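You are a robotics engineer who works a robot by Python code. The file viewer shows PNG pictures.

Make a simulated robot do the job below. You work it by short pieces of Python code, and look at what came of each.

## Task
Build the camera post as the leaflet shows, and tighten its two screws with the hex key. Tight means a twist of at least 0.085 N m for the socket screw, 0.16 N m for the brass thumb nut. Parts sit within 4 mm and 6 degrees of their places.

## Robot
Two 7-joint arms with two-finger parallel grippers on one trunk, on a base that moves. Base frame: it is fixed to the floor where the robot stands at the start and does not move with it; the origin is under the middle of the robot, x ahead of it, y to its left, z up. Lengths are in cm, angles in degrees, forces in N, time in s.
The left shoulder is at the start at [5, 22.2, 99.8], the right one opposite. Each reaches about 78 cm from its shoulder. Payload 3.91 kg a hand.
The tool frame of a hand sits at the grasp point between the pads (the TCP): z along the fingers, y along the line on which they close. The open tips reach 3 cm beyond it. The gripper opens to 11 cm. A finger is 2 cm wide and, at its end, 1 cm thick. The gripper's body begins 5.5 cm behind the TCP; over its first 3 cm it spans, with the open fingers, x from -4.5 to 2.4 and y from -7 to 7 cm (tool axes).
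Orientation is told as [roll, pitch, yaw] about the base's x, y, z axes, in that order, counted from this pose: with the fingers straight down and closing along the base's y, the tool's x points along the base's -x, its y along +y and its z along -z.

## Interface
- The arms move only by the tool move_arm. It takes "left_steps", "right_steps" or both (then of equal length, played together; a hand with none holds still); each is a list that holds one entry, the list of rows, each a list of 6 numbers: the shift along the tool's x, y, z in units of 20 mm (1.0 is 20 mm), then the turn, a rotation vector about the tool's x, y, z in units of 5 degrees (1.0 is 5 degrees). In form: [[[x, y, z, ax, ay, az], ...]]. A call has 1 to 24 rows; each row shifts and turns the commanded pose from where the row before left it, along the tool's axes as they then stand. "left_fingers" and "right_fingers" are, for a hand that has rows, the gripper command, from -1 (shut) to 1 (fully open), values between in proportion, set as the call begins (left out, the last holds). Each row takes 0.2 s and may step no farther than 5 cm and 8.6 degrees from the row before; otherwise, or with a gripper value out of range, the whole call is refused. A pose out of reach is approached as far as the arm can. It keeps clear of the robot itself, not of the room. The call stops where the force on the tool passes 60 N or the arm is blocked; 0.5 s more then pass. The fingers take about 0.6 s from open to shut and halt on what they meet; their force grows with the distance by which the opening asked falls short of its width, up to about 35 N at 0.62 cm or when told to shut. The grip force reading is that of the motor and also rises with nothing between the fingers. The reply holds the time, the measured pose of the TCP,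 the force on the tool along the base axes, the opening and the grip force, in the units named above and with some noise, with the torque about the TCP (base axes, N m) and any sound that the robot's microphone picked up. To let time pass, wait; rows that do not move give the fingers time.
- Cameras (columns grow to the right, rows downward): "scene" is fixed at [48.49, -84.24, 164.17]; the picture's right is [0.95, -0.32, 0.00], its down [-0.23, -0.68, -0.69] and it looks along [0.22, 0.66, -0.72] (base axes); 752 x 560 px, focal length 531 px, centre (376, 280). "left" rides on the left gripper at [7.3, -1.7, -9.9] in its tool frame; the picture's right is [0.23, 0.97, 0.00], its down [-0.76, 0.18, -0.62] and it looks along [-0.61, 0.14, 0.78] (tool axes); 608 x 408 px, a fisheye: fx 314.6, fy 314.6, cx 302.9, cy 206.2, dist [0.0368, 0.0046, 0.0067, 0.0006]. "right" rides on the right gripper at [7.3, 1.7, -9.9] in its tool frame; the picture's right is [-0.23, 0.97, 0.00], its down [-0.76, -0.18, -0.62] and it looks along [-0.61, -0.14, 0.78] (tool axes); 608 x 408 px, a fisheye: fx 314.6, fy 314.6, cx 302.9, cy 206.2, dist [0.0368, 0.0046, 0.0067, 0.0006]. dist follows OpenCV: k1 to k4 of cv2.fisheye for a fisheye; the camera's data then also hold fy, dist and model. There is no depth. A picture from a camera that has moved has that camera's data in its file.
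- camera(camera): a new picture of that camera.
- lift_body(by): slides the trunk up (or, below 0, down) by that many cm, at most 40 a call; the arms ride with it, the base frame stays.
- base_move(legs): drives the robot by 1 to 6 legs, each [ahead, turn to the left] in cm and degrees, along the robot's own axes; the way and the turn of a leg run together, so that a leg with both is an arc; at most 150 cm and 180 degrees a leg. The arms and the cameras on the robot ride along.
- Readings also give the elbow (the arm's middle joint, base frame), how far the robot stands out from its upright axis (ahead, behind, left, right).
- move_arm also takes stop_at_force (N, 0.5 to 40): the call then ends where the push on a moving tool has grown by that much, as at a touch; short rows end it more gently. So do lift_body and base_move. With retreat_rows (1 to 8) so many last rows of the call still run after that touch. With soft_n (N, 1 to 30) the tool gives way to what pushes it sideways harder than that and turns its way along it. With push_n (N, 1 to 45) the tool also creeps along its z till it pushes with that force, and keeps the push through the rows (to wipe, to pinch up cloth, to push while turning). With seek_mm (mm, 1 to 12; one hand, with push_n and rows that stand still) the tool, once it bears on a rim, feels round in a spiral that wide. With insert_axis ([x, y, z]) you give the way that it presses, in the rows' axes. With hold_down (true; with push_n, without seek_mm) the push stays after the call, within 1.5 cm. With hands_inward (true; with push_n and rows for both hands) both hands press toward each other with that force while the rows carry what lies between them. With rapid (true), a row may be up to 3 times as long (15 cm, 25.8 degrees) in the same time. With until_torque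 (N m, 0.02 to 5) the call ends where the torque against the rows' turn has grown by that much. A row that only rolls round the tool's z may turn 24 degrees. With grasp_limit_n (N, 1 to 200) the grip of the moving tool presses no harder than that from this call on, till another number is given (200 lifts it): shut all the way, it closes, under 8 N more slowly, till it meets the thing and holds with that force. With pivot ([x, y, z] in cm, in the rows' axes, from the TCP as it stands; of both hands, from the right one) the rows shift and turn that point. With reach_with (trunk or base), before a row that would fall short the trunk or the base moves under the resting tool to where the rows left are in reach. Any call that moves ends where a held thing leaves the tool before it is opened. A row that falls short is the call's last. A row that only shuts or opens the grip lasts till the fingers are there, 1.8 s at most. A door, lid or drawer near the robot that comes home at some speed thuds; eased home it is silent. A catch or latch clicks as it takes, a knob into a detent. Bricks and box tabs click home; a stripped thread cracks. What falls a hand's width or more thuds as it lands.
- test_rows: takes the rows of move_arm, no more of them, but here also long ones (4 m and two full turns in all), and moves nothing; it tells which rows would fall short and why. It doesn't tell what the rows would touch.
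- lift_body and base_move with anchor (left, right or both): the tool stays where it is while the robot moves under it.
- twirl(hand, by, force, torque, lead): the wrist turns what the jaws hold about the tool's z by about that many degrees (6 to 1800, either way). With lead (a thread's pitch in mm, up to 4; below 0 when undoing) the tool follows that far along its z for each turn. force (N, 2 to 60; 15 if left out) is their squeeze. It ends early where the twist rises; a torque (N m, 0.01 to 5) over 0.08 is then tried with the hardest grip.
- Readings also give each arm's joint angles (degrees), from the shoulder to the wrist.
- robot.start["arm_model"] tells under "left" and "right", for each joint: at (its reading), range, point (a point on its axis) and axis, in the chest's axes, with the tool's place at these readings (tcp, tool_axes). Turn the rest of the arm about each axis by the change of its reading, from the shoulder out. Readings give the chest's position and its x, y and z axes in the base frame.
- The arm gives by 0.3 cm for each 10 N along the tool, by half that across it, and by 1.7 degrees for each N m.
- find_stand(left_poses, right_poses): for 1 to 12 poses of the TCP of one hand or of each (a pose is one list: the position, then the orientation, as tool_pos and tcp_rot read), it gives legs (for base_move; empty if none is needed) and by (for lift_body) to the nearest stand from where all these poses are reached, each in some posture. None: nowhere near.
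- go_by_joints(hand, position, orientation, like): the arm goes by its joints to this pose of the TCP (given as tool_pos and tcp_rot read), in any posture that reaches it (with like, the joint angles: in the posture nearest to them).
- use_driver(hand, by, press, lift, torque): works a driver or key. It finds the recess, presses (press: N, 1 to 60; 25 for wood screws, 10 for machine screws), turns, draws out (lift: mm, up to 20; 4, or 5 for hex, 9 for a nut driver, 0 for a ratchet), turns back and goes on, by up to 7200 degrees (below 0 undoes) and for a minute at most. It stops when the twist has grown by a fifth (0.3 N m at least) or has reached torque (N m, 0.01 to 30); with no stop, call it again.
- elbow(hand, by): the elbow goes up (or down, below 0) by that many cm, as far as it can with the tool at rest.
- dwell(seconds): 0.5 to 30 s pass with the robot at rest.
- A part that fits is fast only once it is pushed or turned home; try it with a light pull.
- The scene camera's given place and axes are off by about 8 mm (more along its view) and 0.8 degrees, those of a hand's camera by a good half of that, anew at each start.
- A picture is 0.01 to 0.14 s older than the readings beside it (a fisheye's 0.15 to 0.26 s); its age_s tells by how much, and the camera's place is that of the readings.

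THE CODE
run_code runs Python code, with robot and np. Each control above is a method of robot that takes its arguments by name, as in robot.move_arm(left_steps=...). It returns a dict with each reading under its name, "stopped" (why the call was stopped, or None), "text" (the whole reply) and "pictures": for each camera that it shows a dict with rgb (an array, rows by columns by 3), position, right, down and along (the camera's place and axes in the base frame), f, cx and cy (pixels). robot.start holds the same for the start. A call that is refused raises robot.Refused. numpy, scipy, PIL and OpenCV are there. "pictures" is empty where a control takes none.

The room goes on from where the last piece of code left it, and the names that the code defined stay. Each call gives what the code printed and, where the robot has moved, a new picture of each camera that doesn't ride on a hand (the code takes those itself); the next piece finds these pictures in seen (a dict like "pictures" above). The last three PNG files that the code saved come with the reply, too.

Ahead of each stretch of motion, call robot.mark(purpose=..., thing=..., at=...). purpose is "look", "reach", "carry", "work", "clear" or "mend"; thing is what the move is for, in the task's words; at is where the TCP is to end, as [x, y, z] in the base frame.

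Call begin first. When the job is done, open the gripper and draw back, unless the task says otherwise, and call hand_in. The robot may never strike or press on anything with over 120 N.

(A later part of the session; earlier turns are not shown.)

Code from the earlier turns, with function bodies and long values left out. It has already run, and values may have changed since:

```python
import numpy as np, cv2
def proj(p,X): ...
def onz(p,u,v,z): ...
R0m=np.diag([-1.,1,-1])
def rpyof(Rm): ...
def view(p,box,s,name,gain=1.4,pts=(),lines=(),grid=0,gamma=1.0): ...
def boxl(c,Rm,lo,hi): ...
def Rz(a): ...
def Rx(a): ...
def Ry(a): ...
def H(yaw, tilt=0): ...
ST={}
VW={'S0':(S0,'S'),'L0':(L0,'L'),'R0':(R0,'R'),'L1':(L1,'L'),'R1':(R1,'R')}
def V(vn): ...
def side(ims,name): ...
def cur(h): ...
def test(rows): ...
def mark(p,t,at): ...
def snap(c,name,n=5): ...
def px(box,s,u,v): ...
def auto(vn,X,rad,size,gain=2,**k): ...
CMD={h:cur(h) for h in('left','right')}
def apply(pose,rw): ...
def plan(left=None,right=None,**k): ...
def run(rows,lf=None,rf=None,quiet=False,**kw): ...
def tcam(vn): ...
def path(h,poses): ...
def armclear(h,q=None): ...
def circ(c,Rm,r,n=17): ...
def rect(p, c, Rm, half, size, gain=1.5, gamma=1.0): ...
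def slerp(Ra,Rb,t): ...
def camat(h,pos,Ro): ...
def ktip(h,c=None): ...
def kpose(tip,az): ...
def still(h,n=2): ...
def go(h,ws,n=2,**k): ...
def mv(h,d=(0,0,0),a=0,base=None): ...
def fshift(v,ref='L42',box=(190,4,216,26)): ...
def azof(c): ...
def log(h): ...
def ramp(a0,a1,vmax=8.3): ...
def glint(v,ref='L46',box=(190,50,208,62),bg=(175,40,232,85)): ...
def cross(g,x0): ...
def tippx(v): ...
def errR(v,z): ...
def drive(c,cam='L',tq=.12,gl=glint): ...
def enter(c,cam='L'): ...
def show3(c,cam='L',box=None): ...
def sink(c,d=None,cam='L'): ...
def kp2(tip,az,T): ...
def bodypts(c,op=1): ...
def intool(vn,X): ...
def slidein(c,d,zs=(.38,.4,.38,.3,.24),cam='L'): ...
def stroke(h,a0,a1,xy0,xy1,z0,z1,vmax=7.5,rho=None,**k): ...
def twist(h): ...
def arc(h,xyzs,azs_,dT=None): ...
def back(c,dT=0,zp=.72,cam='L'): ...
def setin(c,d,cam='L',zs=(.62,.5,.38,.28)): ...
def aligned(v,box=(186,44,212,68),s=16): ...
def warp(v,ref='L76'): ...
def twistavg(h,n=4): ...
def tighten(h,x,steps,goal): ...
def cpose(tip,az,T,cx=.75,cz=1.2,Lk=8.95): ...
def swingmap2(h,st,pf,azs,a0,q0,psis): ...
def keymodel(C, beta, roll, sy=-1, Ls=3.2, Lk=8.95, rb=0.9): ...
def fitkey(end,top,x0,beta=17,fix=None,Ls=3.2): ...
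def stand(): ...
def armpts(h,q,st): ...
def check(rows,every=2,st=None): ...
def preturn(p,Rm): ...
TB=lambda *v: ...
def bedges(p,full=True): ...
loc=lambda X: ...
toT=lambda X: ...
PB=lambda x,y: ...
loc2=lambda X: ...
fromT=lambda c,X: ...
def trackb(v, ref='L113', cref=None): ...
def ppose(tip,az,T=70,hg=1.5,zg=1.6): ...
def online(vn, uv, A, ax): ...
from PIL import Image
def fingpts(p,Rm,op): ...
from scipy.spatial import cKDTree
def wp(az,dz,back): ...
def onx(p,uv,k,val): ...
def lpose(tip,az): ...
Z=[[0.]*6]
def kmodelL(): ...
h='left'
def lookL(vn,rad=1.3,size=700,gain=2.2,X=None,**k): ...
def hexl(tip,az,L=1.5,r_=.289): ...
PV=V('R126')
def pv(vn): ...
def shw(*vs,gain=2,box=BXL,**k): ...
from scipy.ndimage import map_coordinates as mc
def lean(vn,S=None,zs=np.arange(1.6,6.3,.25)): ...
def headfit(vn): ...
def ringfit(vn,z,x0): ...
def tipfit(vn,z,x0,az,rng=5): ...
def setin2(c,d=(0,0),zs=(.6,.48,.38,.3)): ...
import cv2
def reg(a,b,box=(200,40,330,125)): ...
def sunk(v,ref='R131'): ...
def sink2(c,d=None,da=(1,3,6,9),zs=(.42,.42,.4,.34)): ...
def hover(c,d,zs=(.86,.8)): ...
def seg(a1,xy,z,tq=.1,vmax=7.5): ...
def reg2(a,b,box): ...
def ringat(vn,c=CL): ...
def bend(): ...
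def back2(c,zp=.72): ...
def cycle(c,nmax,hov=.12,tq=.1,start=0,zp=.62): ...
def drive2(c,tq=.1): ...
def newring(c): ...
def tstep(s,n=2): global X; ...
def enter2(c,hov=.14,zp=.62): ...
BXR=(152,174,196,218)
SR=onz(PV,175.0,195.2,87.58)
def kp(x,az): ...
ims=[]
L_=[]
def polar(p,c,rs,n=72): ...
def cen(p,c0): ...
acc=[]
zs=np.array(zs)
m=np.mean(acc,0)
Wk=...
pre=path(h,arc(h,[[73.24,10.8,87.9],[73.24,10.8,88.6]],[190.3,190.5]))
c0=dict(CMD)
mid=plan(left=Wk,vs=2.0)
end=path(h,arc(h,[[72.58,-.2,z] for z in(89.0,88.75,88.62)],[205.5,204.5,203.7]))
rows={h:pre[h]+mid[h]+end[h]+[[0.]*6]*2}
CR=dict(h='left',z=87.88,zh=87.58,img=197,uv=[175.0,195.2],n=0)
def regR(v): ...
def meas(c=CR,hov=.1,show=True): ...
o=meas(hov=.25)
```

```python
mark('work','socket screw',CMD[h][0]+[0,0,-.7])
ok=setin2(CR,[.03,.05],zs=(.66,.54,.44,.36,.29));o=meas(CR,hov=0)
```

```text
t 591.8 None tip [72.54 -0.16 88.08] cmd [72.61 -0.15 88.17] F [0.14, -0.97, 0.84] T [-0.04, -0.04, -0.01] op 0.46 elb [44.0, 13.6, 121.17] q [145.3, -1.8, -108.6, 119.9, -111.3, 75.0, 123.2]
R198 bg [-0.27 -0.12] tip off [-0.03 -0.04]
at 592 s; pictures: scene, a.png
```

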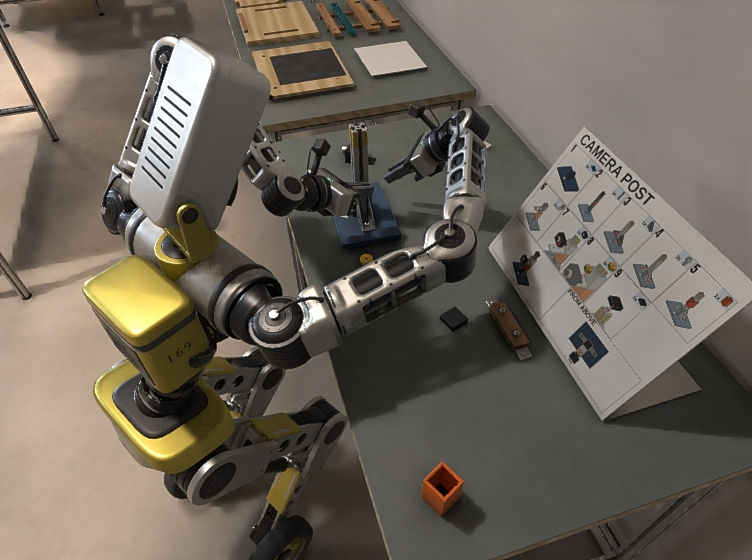

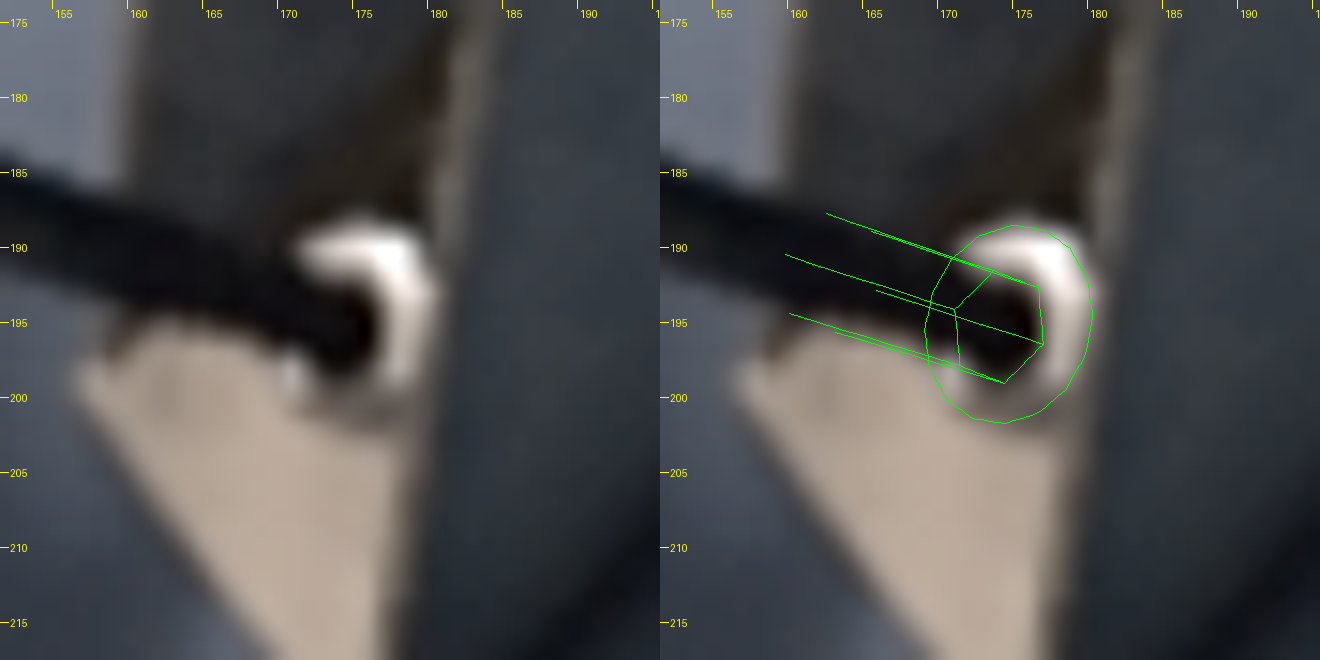

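```python
x=ktip(h,CMD[h])[:2]+[0,-.02];a=azof(CMD[h])%360
r=go(h,arc(h,[list(x)+[z] for z in(88.05,87.94,87.85)],[a-.3,a-.8,a-1.5]),n=2)
CR['img']+=1;snap('R','R%d'%CR['img'],5);o=meas(CR,hov=0)
```

```text
t 592.9 None tip [72.64 -0.19 87.88] cmd [72.61 -0.17 87.85] F [-0.86, 0.16, 0.53] T [0.01, 0.14, 0.02] op 0.46 elb [43.95, 14.06, 121.22] q [144.9, -1.3, -108.8, 120.4, -112.2, 74.0, 122.7]
R199 bg [-0.28  0.02] tip off [-0.03 -0.04]
at 593 s; pictures: scene, a.png
```

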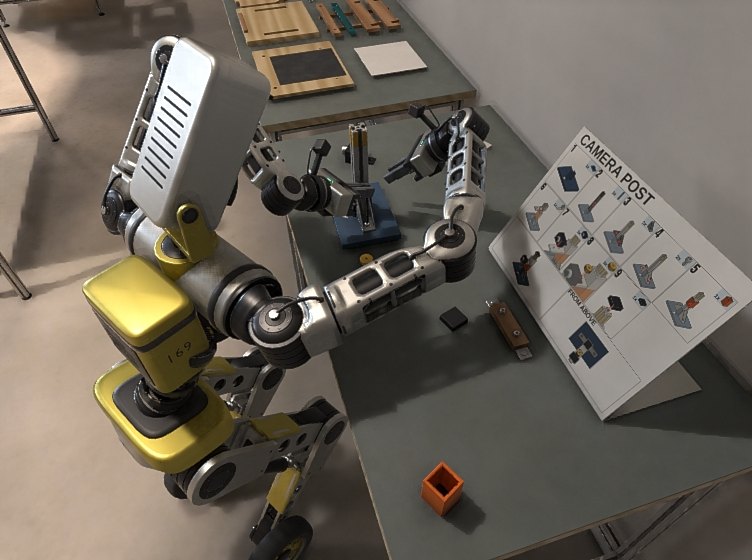

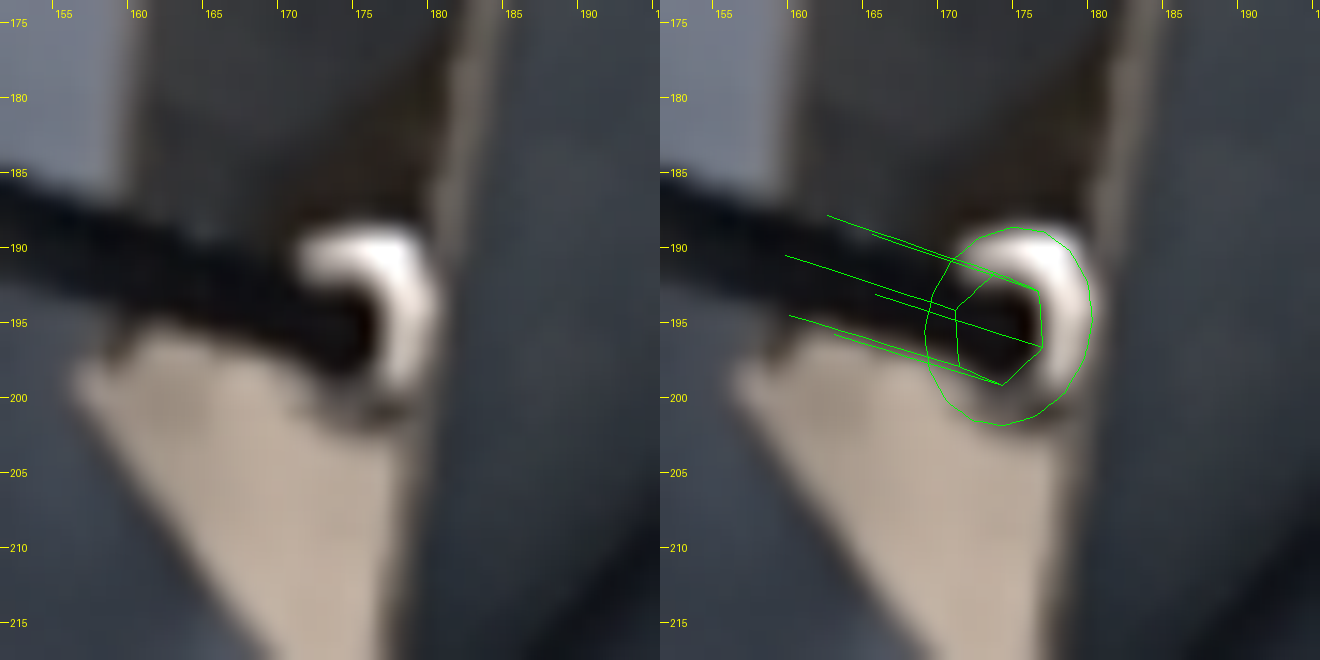

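```python
X=np.r_[x+[-.02,0],87.72];a=azof(CMD[h])%360;n_=11
r=go(h,arc(h,[X+[0,0,.06]]+[X]*(n_-1),a-2*np.arange(1,n_+1)),n=0,until_torque=.16);print(twist(h),azof(cur(h))%360,ST[h+'_wrist_force'],armclear(h))
CR['img']+=1;snap('R','R%d'%CR['img'],5);o=meas(CR,hov=0)
```

```text
t 597.5 None tip [72.62 -0.13 87.81] cmd [72.59 -0.17 87.72] F None T [0.01, 0.03, 0.16] op 0.46 elb [41.18, 21.32, 119.85] q [142.2, 13.1, -113.2, 129.8, -130.9, 55.8, 114.8]
0.158 180.54817060564073 [-0.9, 0.1, 2.6] [37.6 20.2  9.3]
R200 bg [0.31 0.39] tip off [-0.03 -0.02]
at 598 s; pictures: scene, a.png
```

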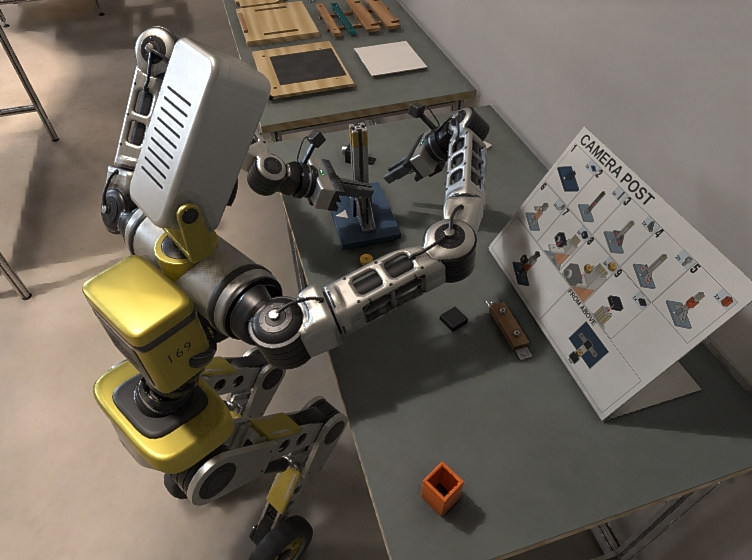

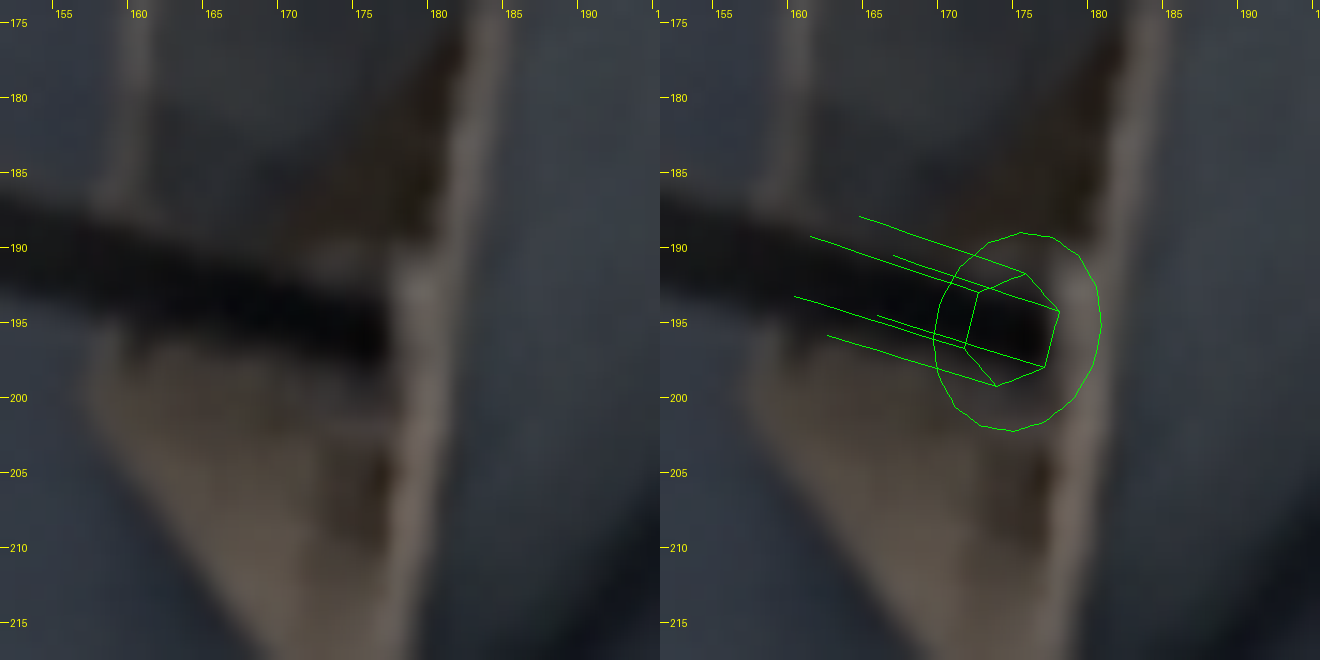

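```python
KR=np.array([82.5,-15.3,86.2]);c_=[]
for v in VW:
    p=V(v);uv=proj(p,KR);dd=np.linalg.norm(p['position']-KR)
    if VW[v][1]!='S' and 40<uv[0]<568 and 30<uv[1]<300 and dd<30 and (KR-p['position'])@p['along']>0:c_.append((v,round(dd)))
print(c_)
ims=[auto(v,KR,7,450,gain=1.5) for v,_ in c_[:12]]
o=Image.new('RGB',(1800,1350))
for i,m in enumerate(ims):o.paste(m,(i%4*450,i//4*450))
o.save('a.png')
```

```text
[('R35', 17), ('R36', 15), ('R37', 15), ('R38', 15), ('R66', 27), ('R68', 27), ('R70', 27), ('R79', 26), ('R86', 26), ('R90', 26), ('R94', 26), ('R98', 26), ('R99', 27), ('L104', 26), ('L108', 24)]
at 598 s; pictures: a.png
```

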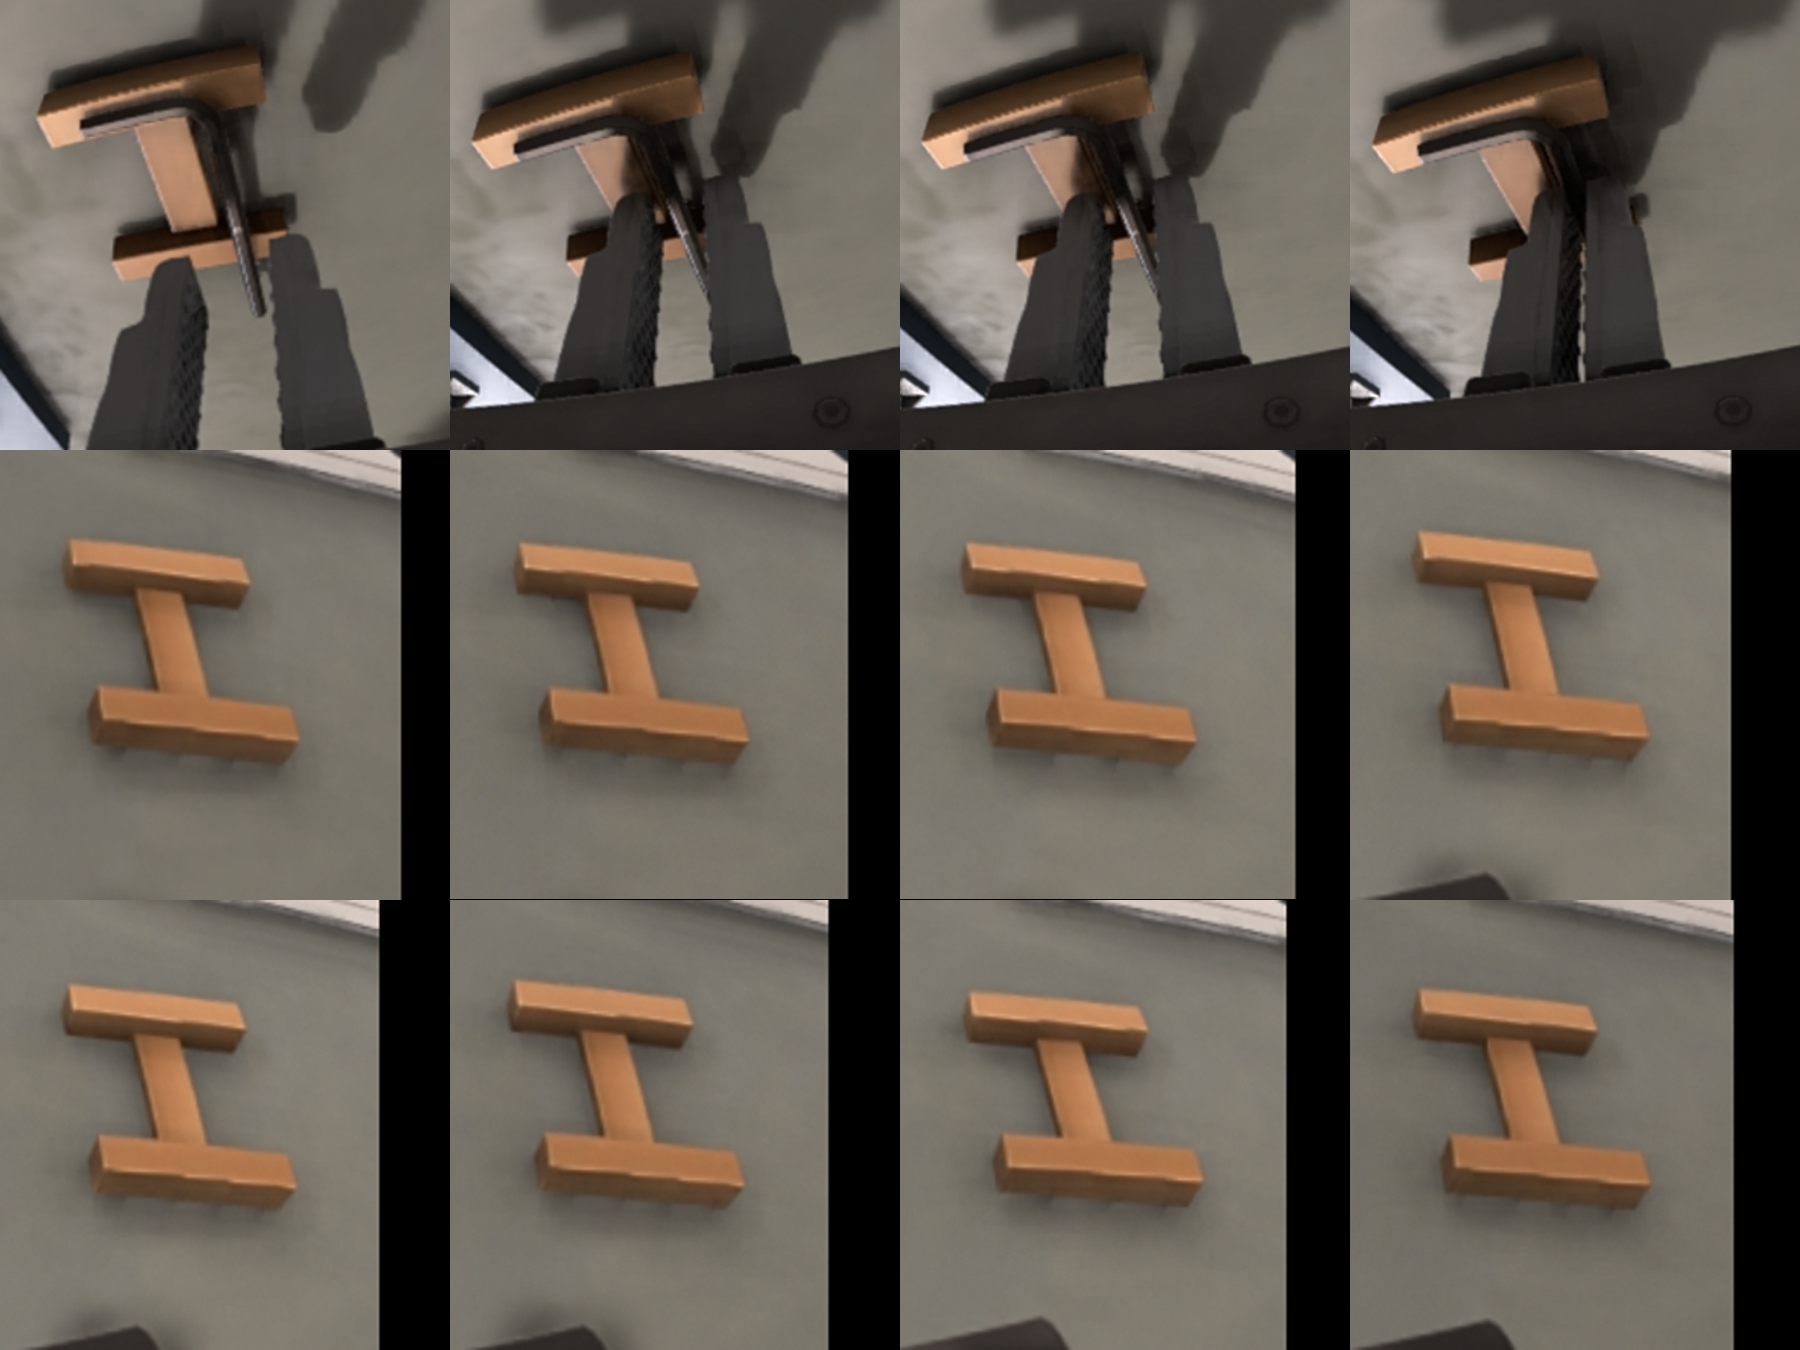

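```python
h='left';Tk=65.2
def unit(v): v=np.array(v,float);return v/np.linalg.norm(v)
def rgrasp(tip,az,beta,zg=2.25,hg=5.2):
    Rm=H(az,-(90-beta));return np.array(tip,float)+[0,0,hg]-zg*Rm[:,2],Rm
def place(beta,rho,zg=2.25,hg=5.2,dz=0):
    s=Rz(3.1)@[1,0,0];Rm=Rz(3.1)@Rx(rho)@Rz(180)@R0m@Ry(-beta)
    return np.array([77.95,-15.91,86.36+dz])+hg*s-zg*Rm[:,2],Rm
for b_ in(0,15): p,Rm=place(b_,22);print(p,rpyof(Rm),Rm@[np.cos(np.radians(b_)),0,-np.sin(np.radians(b_))])
TIPH=np.array([71.5,-4,95.5]);AZL=180
pL=arc('left',[TIPH],[AZL])[0]
for b_ in(0,15):
    g=rgrasp(TIPH,AZL+120-360,b_);pre=(g[0]-4.5*g[1][:,2],g[1]);pl_=place(b_,22)
    WR=[(np.array([82.5,-1,98]),H(-45,-60)),(pre[0]+[2,-1,0],pre[1]),pre,g,(g[0]-5*g[1][:,2],g[1]),(np.array([81,-13,99]),slerp(g[1],pl_[1],.55)),(pl_[0]+[0,0,4],pl_[1]),pl_]
    rows=plan(right=WR);check(rows,4);test(rows)
```

```text
[ 83.19 -16.47  88.45] [ -22.     0.  -176.9] [ 1.    0.05 -0.  ]
[ 83.77 -16.41  88.38] [ -22.7   -13.88 -171.17] [ 1.    0.05 -0.  ]
0 r [82.  4. 96.] elb [ 79. -30. 102.] post 4 e0.0 arms 6
4 r [ 80.  -8. 100.] elb [ 75. -46.  96.] post 10 e0.0 arms 6
8 r [ 73.  -7. 101.] elb [ 72. -49.  92.] post 7 e0.0 arms 3
12 r [ 78. -12. 100.] elb [ 69. -53.  95.] post 12 e0.0 arms 7
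16 r [ 80. -12. 100.] elb [ 69. -53.  96.] post 13 e0.0 arms 9
20 r [ 82. -14.  98.] elb [ 71. -52.  98.] post 16 e0.0 arms 12
24 r [ 83. -16.  94.] elb [ 72. -50. 100.] post 17 e0.0 arms 13
27 r [ 83. -16.  88.] elb [ 73. -49.  99.] post 17 e0.0 arms 12
{'right': array([ 97.,  71., -81., 112., -74.,  83.,  69.])}
{'right': 28} every row is in reach
0 r [82.  4. 96.] elb [ 79. -30. 102.] post 4 e0.0 arms 6
4 r [ 79. -10. 102.] elb [ 75. -47.  97.] post 10 e0.0 arms 6
8 r [ 75. -10. 103.] elb [ 73. -50.  96.] post 10 e0.0 arms 5
12 r [ 79. -12. 102.] elb [ 72. -51.  97.] post 12 e0.0 arms 8
16 r [ 81. -13.  99.] elb [ 73. -50.  99.] post 14 e0.0 arms 9
20 r [ 83. -15.  97.] elb [ 73. -49. 101.] post 17 e0.0 arms 12
24 r [ 84. -16.  93.] elb [ 74. -47. 102.] post 18 e0.0 arms 14
26 r [ 84. -16.  88.] elb [ 74. -47. 100.] post 18 e0.0 arms 13
{'right': array([100.,  66., -88.,  99., -60.,  89.,  59.])}
{'right': 27} every row is in reach
at 598 s; pictures: scene
```

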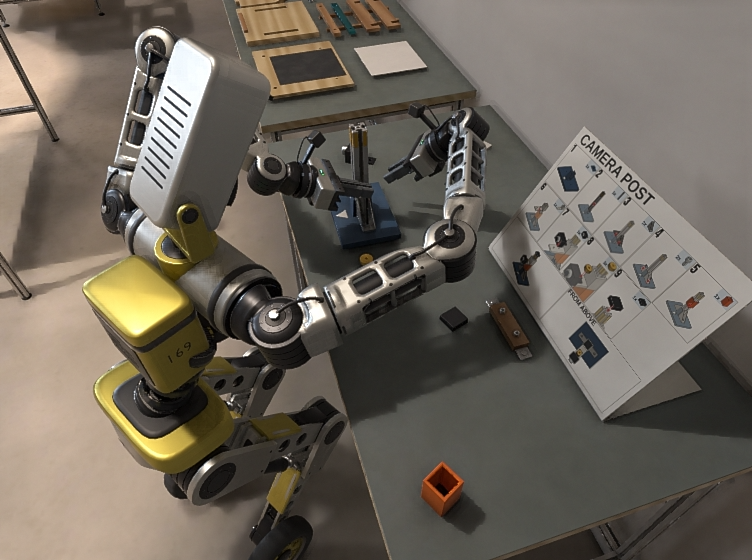

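```python
TIPH=np.array([71.5,-4,101.5]);BETA=10
g=rgrasp(TIPH+[.12,-.08,-.5],-60,BETA);preR=(g[0]-2.6*g[1][:,2],g[1])
a=azof(CMD['left'])%360;t0=ktip('left',CMD['left'])
pre=path('left',arc('left',[t0+[0,0,.15],t0+[0,0,.9]],[a+2,a+2.2]))
c0=dict(CMD);CMD['left']=apply(CMD['left'],pre['left']);rl=plan(left=arc('left',[t0+[0,-.1,3],[72.2,-2.2,95],TIPH],[182,181,180]),vs=2.6);CMD.update(c0)
rr=plan(right=[(np.array([83,0,99]),H(-44,-58)),(np.array([79.5,-9.5,105]),H(-56,-74)),(preR[0]-2.5*g[1][:,2],g[1]),preR],vs=2.6)
rows={'left':pre['left']+rl['left'],'right':rr['right']}
N=max(map(len,rows.values()))+1
for k in rows: rows[k]+=Z*(N-len(rows[k]))
check(rows,2)
mark('carry','hex key',pL[0]+[0,0,6])
r=run(rows,rf=1.8)
snap('R','R201',6);snap('L','L130',3)
def keyL(dz=-.5):
    p,Rm=cur('left');tip=ktip('left')+[0,0,dz];e=unit(-Rm[:,2]*[1,1,0]);C=tip+[0,0,8.95];cc=C+.9*(e-[0,0,1])
    return np.array([tip]+[cc+.9*(-np.cos(t)*e+np.sin(t)*np.array([0,0,1])) for t in np.linspace(0,np.pi/2,7)]+[C+3.3*e])
side([view(V('R201'),(180,40,420,300),3.4,None,1.6,lines=[keyL()],grid=20),view(V('L130'),(200,60,480,320),3.4,None,1.6,lines=[keyL()])],'a.png')
```

```text
0 l [71. -0. 97.] elb [ 46.  26. 111.] post 1 e0.0 | r [82.  5. 96.] elb [ 79. -28. 102.] post 4 e0.0 arms 6
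2 l [71. -0. 99.] elb [ 45.  26. 112.] post 2 e0.0 | r [83.  1. 99.] elb [ 79. -33. 101.] post 5 e0.0 arms 5
4 l [ 71.  -2. 104.] elb [ 45.  25. 114.] post 3 e0.0 | r [ 82.  -4. 101.] elb [ 78. -39. 100.] post 7 e0.0 arms 5
6 l [ 70.  -3. 108.] elb [ 44.  24. 116.] post 5 e0.0 | r [ 81.  -8. 103.] elb [ 76. -44.  99.] post 9 e0.0 arms 5
8 l [ 70.  -4. 111.] elb [ 43.  23. 117.] post 6 e0.0 | r [ 78. -10. 106.] elb [ 74. -48.  98.] post 10 e0.0 arms 4
10 l [ 70.  -4. 111.] elb [ 43.  23. 117.] post 6 e0.0 | r [ 74.  -9. 107.] elb [ 73. -49.  97.] post 9 e0.0 arms 1
12 l [ 70.  -4. 111.] elb [ 43.  23. 117.] post 6 e0.0 | r [ 74.  -8. 107.] elb [ 74. -48.  97.] post 8 e0.0 arms 0
{'left': array([ 132.,   15.,  -80.,  114., -108.,   76.,   82.]), 'right': array([ 82.,  68., -53., 110., -26.,  59., -49.])}
t 599.6 stopped: None
  left [69.98, -3.2, 107.97] [-0.6, 65.3, -180.0] F [-0.6, -0.8, -0.3] T [-0.01, 0.03, -0.02] op 0.46 gf 35.2 
    q [151.6, 15.0, -101.7, 118.8, -104.2, 54.6, 94.2] elb [37.2, 19.43, 122.81]
  right [79.5, -9.68, 104.7] [0.8, 73.8, -54.9] F [-0.9, -0.7, -0.3] T [0.02, -0.05, 0.01] op 1.79 gf 0.0 
    q [96.4, 65.3, -74.1, 94.2, -21.0, 73.5, -61.3] elb [74.81, -46.87, 99.15]
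  > left hand out of reach, approached as far as the arm can: row 8 (row 8: the arm would meet the robot's body; short by 2.2 cm and 0.0 degrees)
  err left [0. 0. 0.] [0. 0. 0.]
  err right [0. 0. 0.] [0. 0. 0.]
at 600 s; pictures: scene, a.png
```

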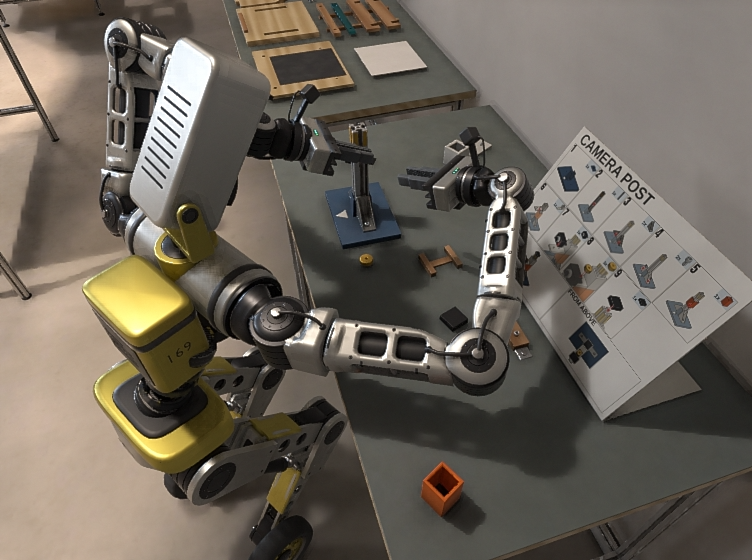

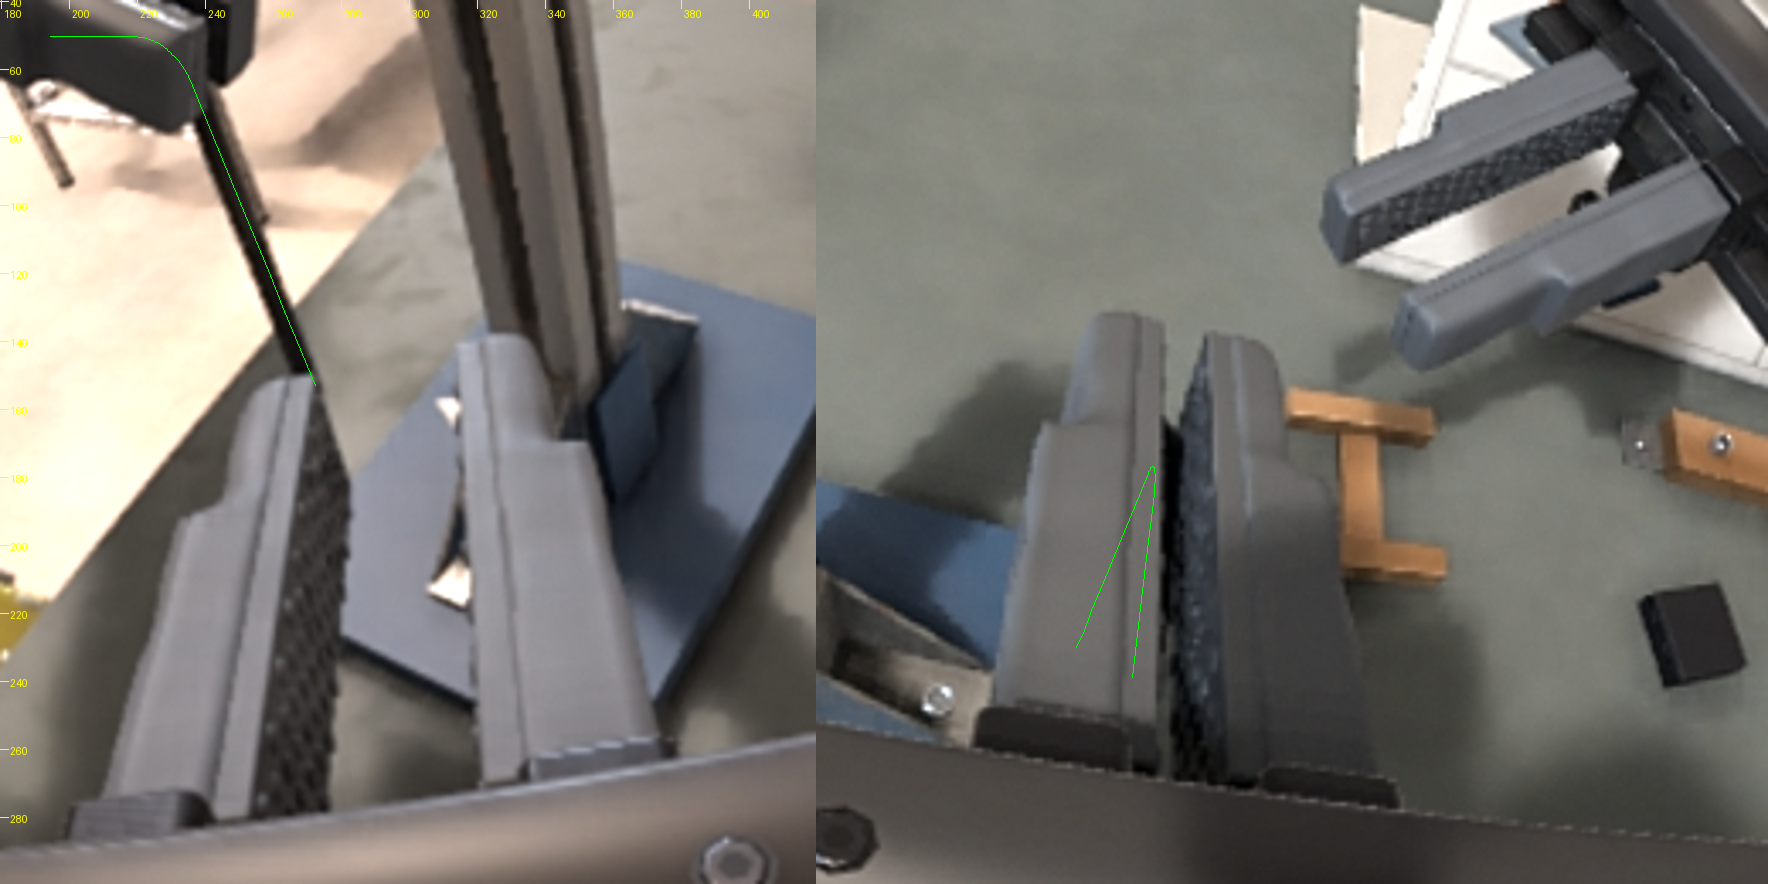

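```python
K=keyL();A_=K[0];pts=[online('R201',px((180,40),3.4,*uv),A_,[0,0,1]) for uv in((222,170),(260,275),(293,355))];print(np.round(np.array(pts)-A_,2))
off=np.mean(pts,0)[:2]-A_[:2];tipT=A_+np.r_[off,.15];print(tipT)
g=rgrasp(tipT,-60,BETA,hg=5.2);pr,Rr=CMD['right']
rows=plan(right=[(g[0]-3.0*g[1][:,2],g[1]),(g[0]-.9*g[1][:,2],g[1])],vs=2.2);rows['right']+=Z
tl=cKDTree(fingpts(*cur('left'),.5));print(tl.query(fingpts(*g,1.8))[0].min())
test(rows);mark('reach','hex key',g[0])
r=run(rows)
snap('R','R202',6);snap('L','L131',3)
side([view(V('R202'),(200,60,400,260),4.4,None,1.6,lines=[keyL(-.35)+np.r_[off,0]],grid=20),view(V('L131'),(220,100,420,300),4.4,None,1.6,lines=[keyL(-.35)+np.r_[off,0]])],'a.png')
```

```text
[[-0.06 -0.07  6.07]
 [-0.12 -0.15  3.44]
 [-0.13 -0.15  1.1 ]]
[71.48 -3.27 98.14]
1.3627408937152758
{'right': 6} every row is in reach
t 601.0 stopped: None
  right [73.18, -6.01, 103.78] [-2.5, 79.7, -62.2] F [-0.2, -0.1, -0.5] T [-0.04, 0.0, -0.02] op 1.79 gf 0.1 
    q [95.1, 68.9, -76.3, 113.0, -18.7, 51.6, -59.2] elb [73.59, -47.99, 98.92]
  err right [ 0.14 -0.06 -0.11] [-0.48  0.24  0.26]
at 601 s; pictures: scene, a.png
```

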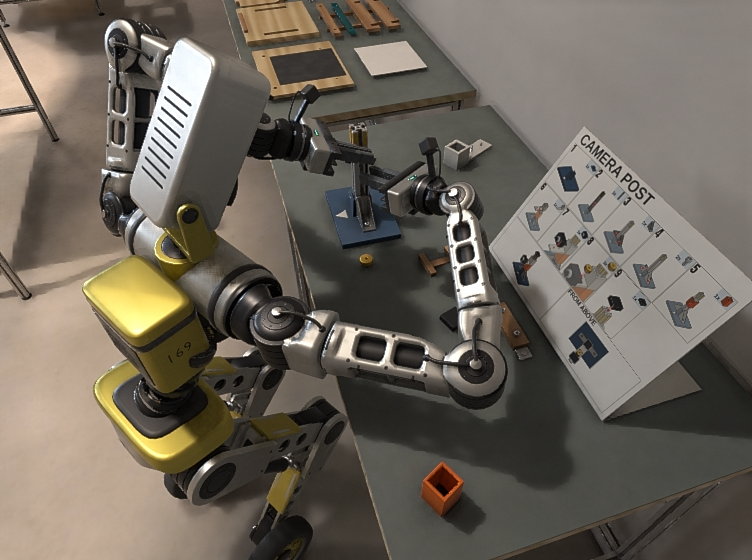

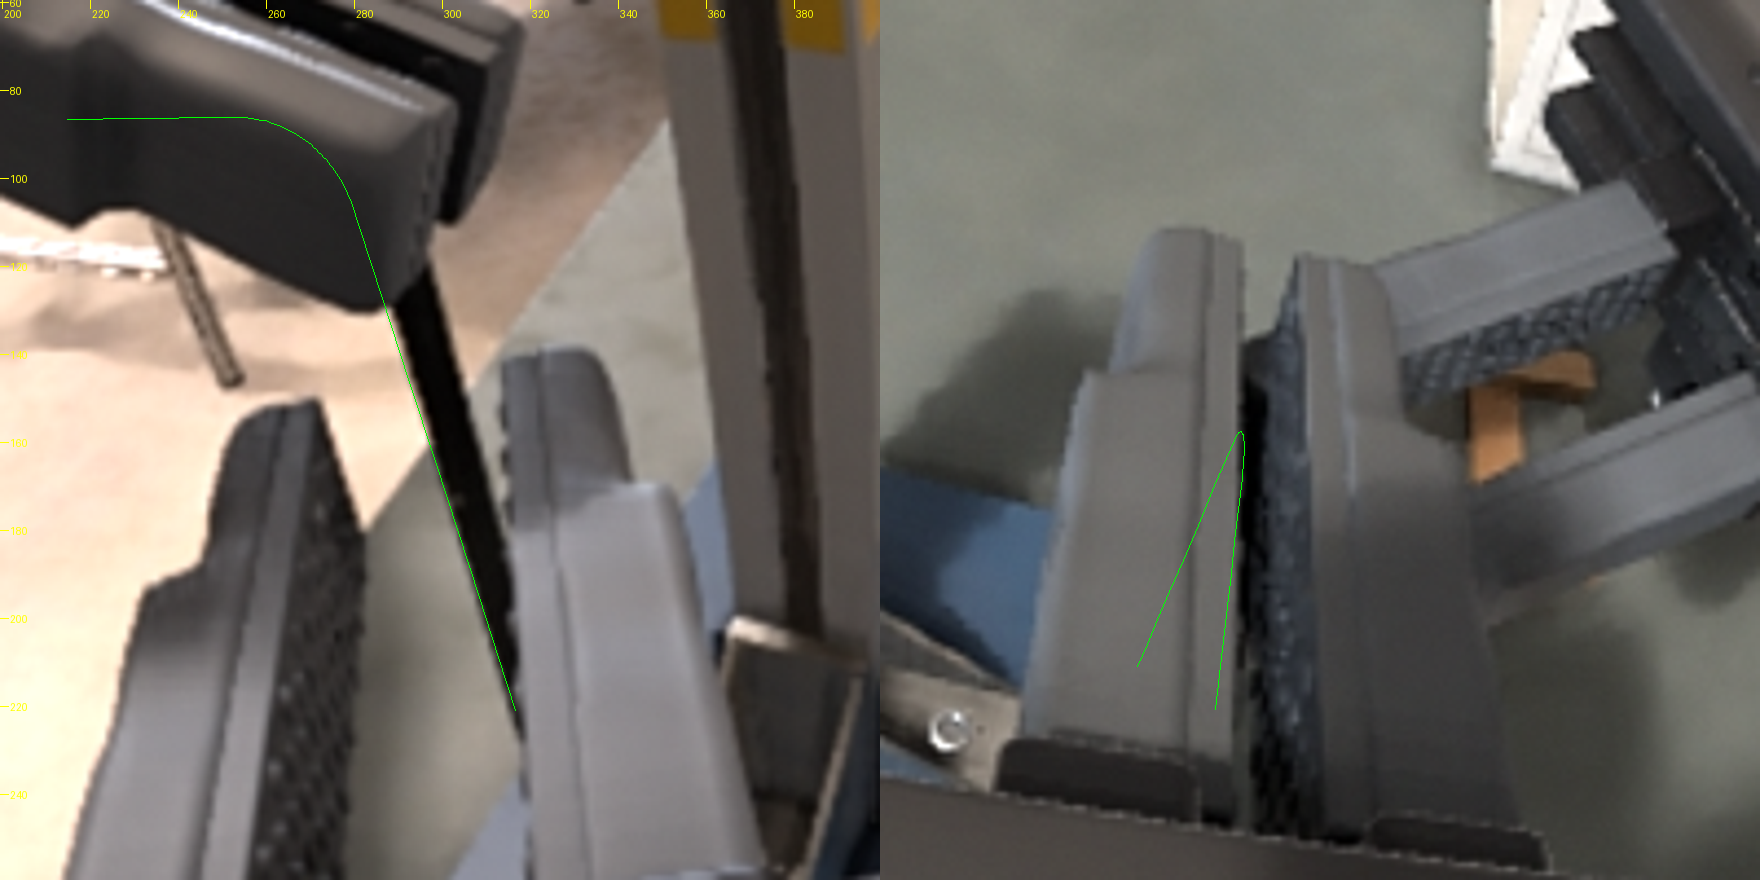

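```python
def fingl(p,Rm,op):
    L=[]
    for s in(-1,1):L+=boxl(p,Rm,(-1,min(s*op/2,s*(op/2+1)),1),(1,max(s*op/2,s*(op/2+1)),3))
    return L
side([view(V('R202'),(220,50,360,190),6.3,None,1.8,lines=fingl(*cur('left'),.48),grid=20),view(V('L131'),(290,110,430,250),6.3,None,1.6,lines=fingl(*cur('right'),1.8),grid=20)],'a.png')
print(V('R202')['position'],camat('right',*cur('right'))['position'],V('L131')['position'],camat('left',*cur('left'))['position'])
pr,Rr=cur('right');tc=tcam('R202')
for uv in((415,300),(455,440),(487,560)):
    u=px((200,60),4.4,*uv);print(np.round(online('R202',u,A_,[0,0,1])-A_,2),[np.round(onx(tc,u,2,z),2) for z in(2.8,3.3)])
print(np.round((keyL(-.35)[:2]-pr)@Rr,2))
```

```text
[ 79.1  -12.33 112.62] [ 79.14 -12.27 112.74] [ 64.36  -1.56 119.19] [ 64.25  -1.52 119.33]
[0.11 0.09 6.78] [array([1.83, 0.26, 2.8 ]), array([1.61, 0.2 , 3.3 ])]
[0.09 0.07 4.86] [array([0.16, 0.29, 2.8 ]), array([-0.12,  0.22,  3.3 ])]
[0.05 0.04 2.92] [array([-1.43,  0.29,  2.8 ]), array([-1.77,  0.23,  3.3 ])]
[[-5.01  0.1   4.21]
 [ 2.91  0.04  2.77]]
at 601 s; pictures: a.png
```

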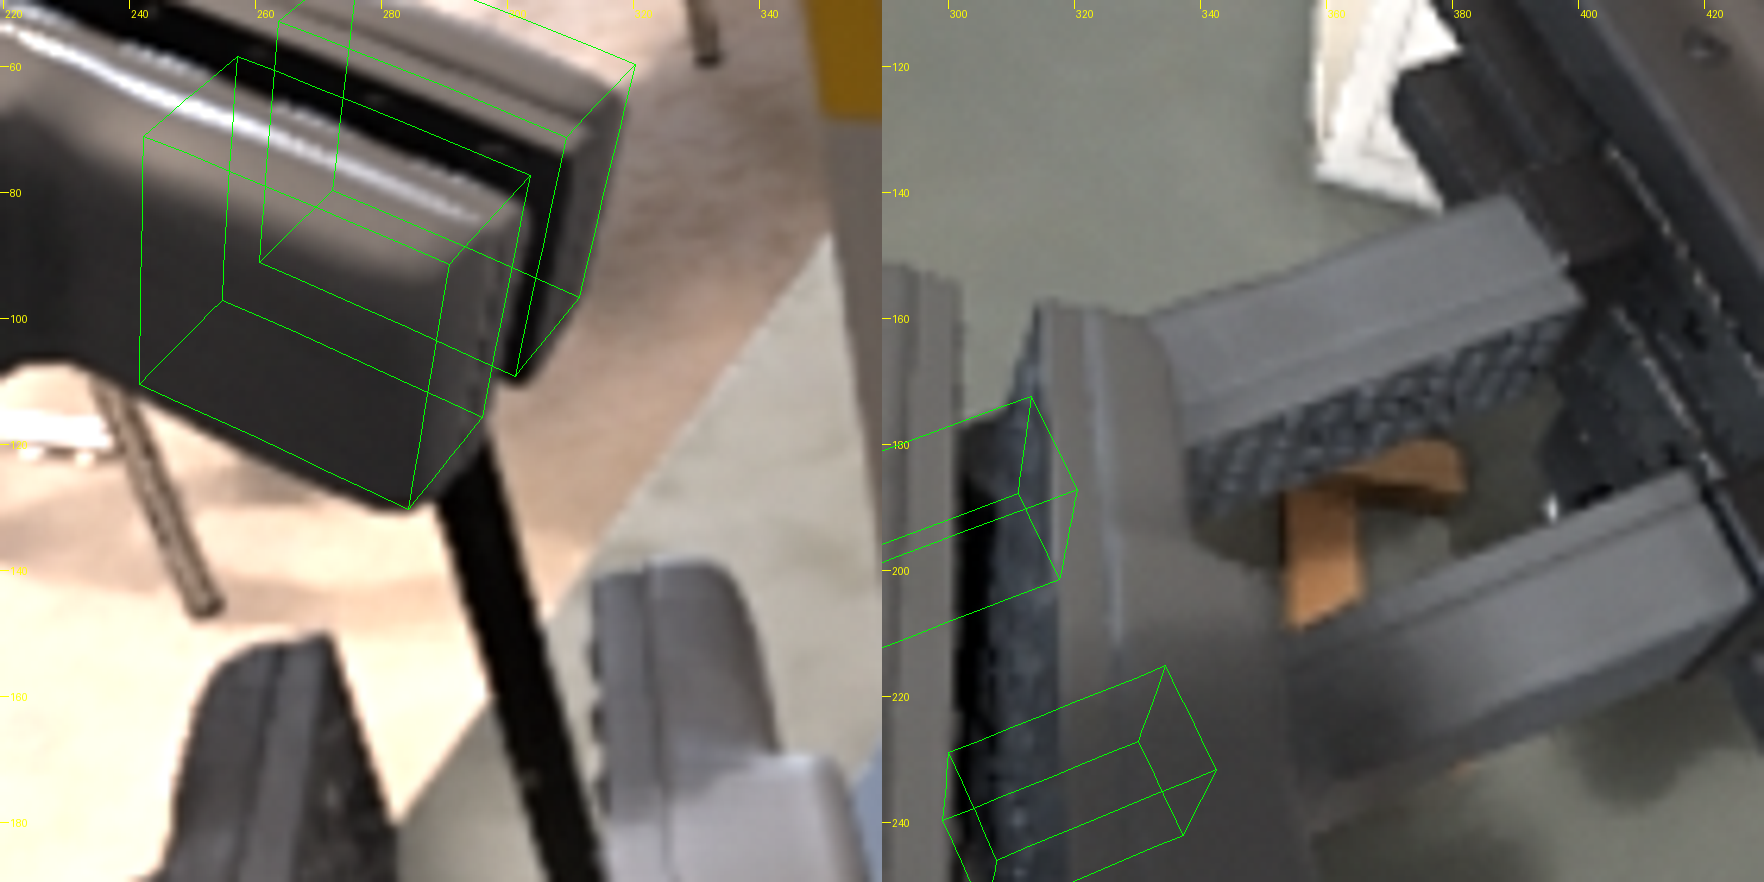

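```python
pr,Rr=CMD['right'];g2=(pr+Rr@[0,.24,1.0],Rr)
rows=plan(right=[g2],n=3);rows['right']+=Z
r=run(rows,rf=1.3);snap('R','R203',5);tc=tcam('R203')
view(tc,(240,80,360,240),5,'a.png',1.8,lines=[[[3,0,2.25-3*.176],[-3,0,2.25+3*.176]]],grid=20);
```

```text
t 601.8 stopped: None
  right [73.03, -4.99, 103.58] [-0.3, 80.0, -60.4] F [0.6, 0.0, 0.2] T [0.0, 0.01, 0.01] op 1.28 gf 0.1 
    q [94.7, 67.2, -76.4, 113.0, -19.3, 49.9, -59.3] elb [74.55, -47.63, 98.95]
  err right [ 0.28 -0.01 -0.14] [-0.03  0.05 -0.1 ]
at 602 s; pictures: scene, a.png
```

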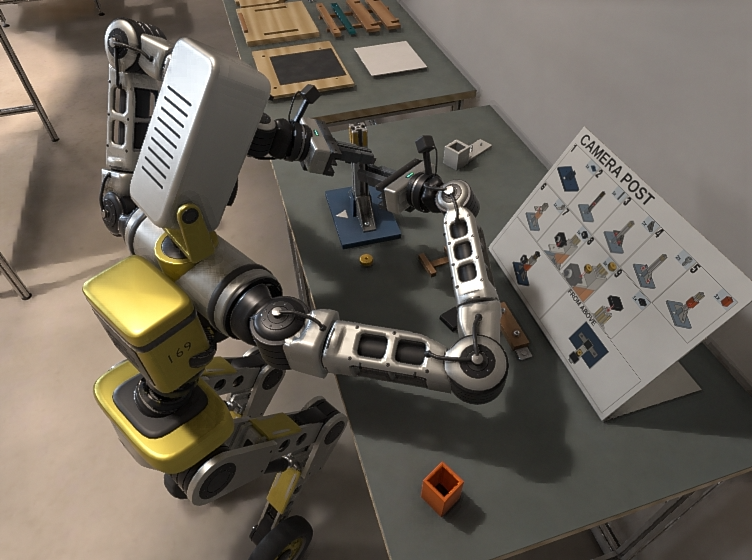

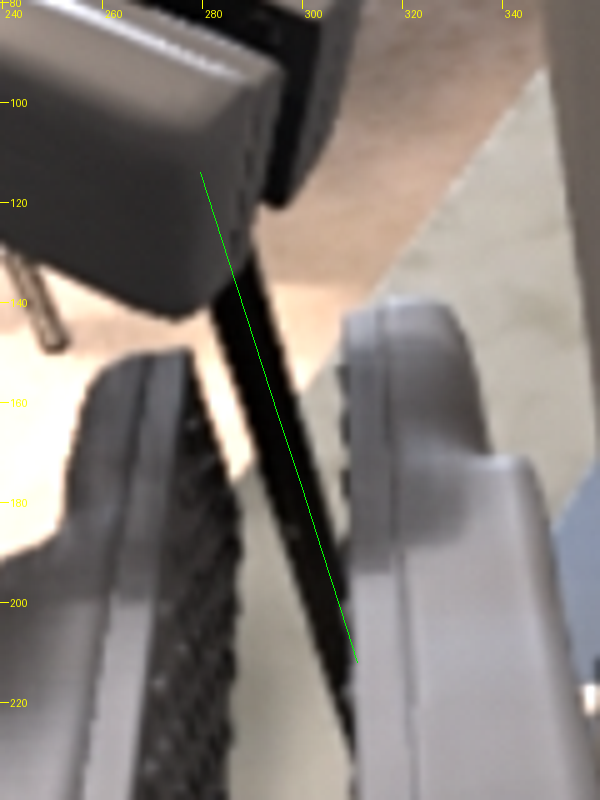

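```python
r=run({'right':Z*3},rf=0);print(r['left_wrist_force'])
pl_=place(BETA,22,dz=2.2);pr,Rr=CMD['right']
WR=[(pr+[.7,-.3,-2.2],Rr),(pr+[4.5,-3,-3.2],slerp(Rr,pl_[1],.08)),(np.array([81.5,-13,98.5]),slerp(Rr,pl_[1],.55)),(pl_[0]+[0,0,3],pl_[1]),pl_]
rr=plan(right=WR,vs=3)
rows={'right':Z*2+rr['right']+Z};rows['left']=Z*len(rows['right']);check(rows,3);test(rows);
```

```text
t 602.8 stopped: None
  right [73.01, -4.99, 103.59] [-0.8, 80.0, -60.6] F [-1.1, 0.1, 0.0] T [0.04, 0.0, -0.03] op 0.43 gf 35.1 
    q [94.8, 67.3, -76.4, 113.1, -19.3, 49.8, -59.2] elb [74.55, -47.63, 98.95]
  err right [ 0.26 -0.01 -0.13] [-0.07  0.12  0.19]
[0.3, 0.1, -0.9]
0 r [ 73.  -5. 104.] elb [ 75. -47.  97.] post 5 e0.0 | l [ 70.  -3. 108.] elb [ 44.  24. 116.] post 5 e0.0 arms -0
3 r [ 75.  -6. 101.] elb [ 74. -48.  95.] post 6 e0.0 | l [ 70.  -3. 108.] elb [ 44.  24. 116.] post 5 e0.0 arms 3
6 r [ 79. -10. 100.] elb [ 72. -50.  96.] post 10 e0.0 | l [ 70.  -3. 108.] elb [ 44.  24. 116.] post 5 e0.0 arms 7
9 r [ 81. -12.  99.] elb [ 72. -51.  97.] post 13 e0.0 | l [ 70.  -3. 108.] elb [ 44.  24. 116.] post 5 e0.0 arms 10
12 r [ 82. -13.  98.] elb [ 72. -51.  98.] post 15 e0.0 | l [ 70.  -3. 108.] elb [ 44.  24. 116.] post 5 e0.0 arms 10
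15 r [ 83. -15.  97.] elb [ 73. -50. 100.] post 17 e0.0 | l [ 70.  -3. 108.] elb [ 44.  24. 116.] post 5 e0.0 arms 10
18 r [ 83. -16.  95.] elb [ 74. -48. 101.] post 17 e0.0 | l [ 70.  -3. 108.] elb [ 44.  24. 116.] post 5 e0.0 arms 11
21 r [ 84. -16.  91.] elb [ 74. -48. 100.] post 17 e0.0 | l [ 70.  -3. 108.] elb [ 44.  24. 116.] post 5 e0.0 arms 13
22 r [ 84. -16.  91.] elb [ 74. -48. 100.] post 17 e0.0 | l [ 70.  -3. 108.] elb [ 44.  24. 116.] post 5 e0.0 arms 13
{'right': array([104.,  67., -87., 102., -62.,  89.,  63.]), 'left': array([ 130.,   16.,  -82.,  119., -113.,   75.,   86.])}
{'right': 23, 'left': 23} every row is in reach
at 603 s; pictures: scene
```

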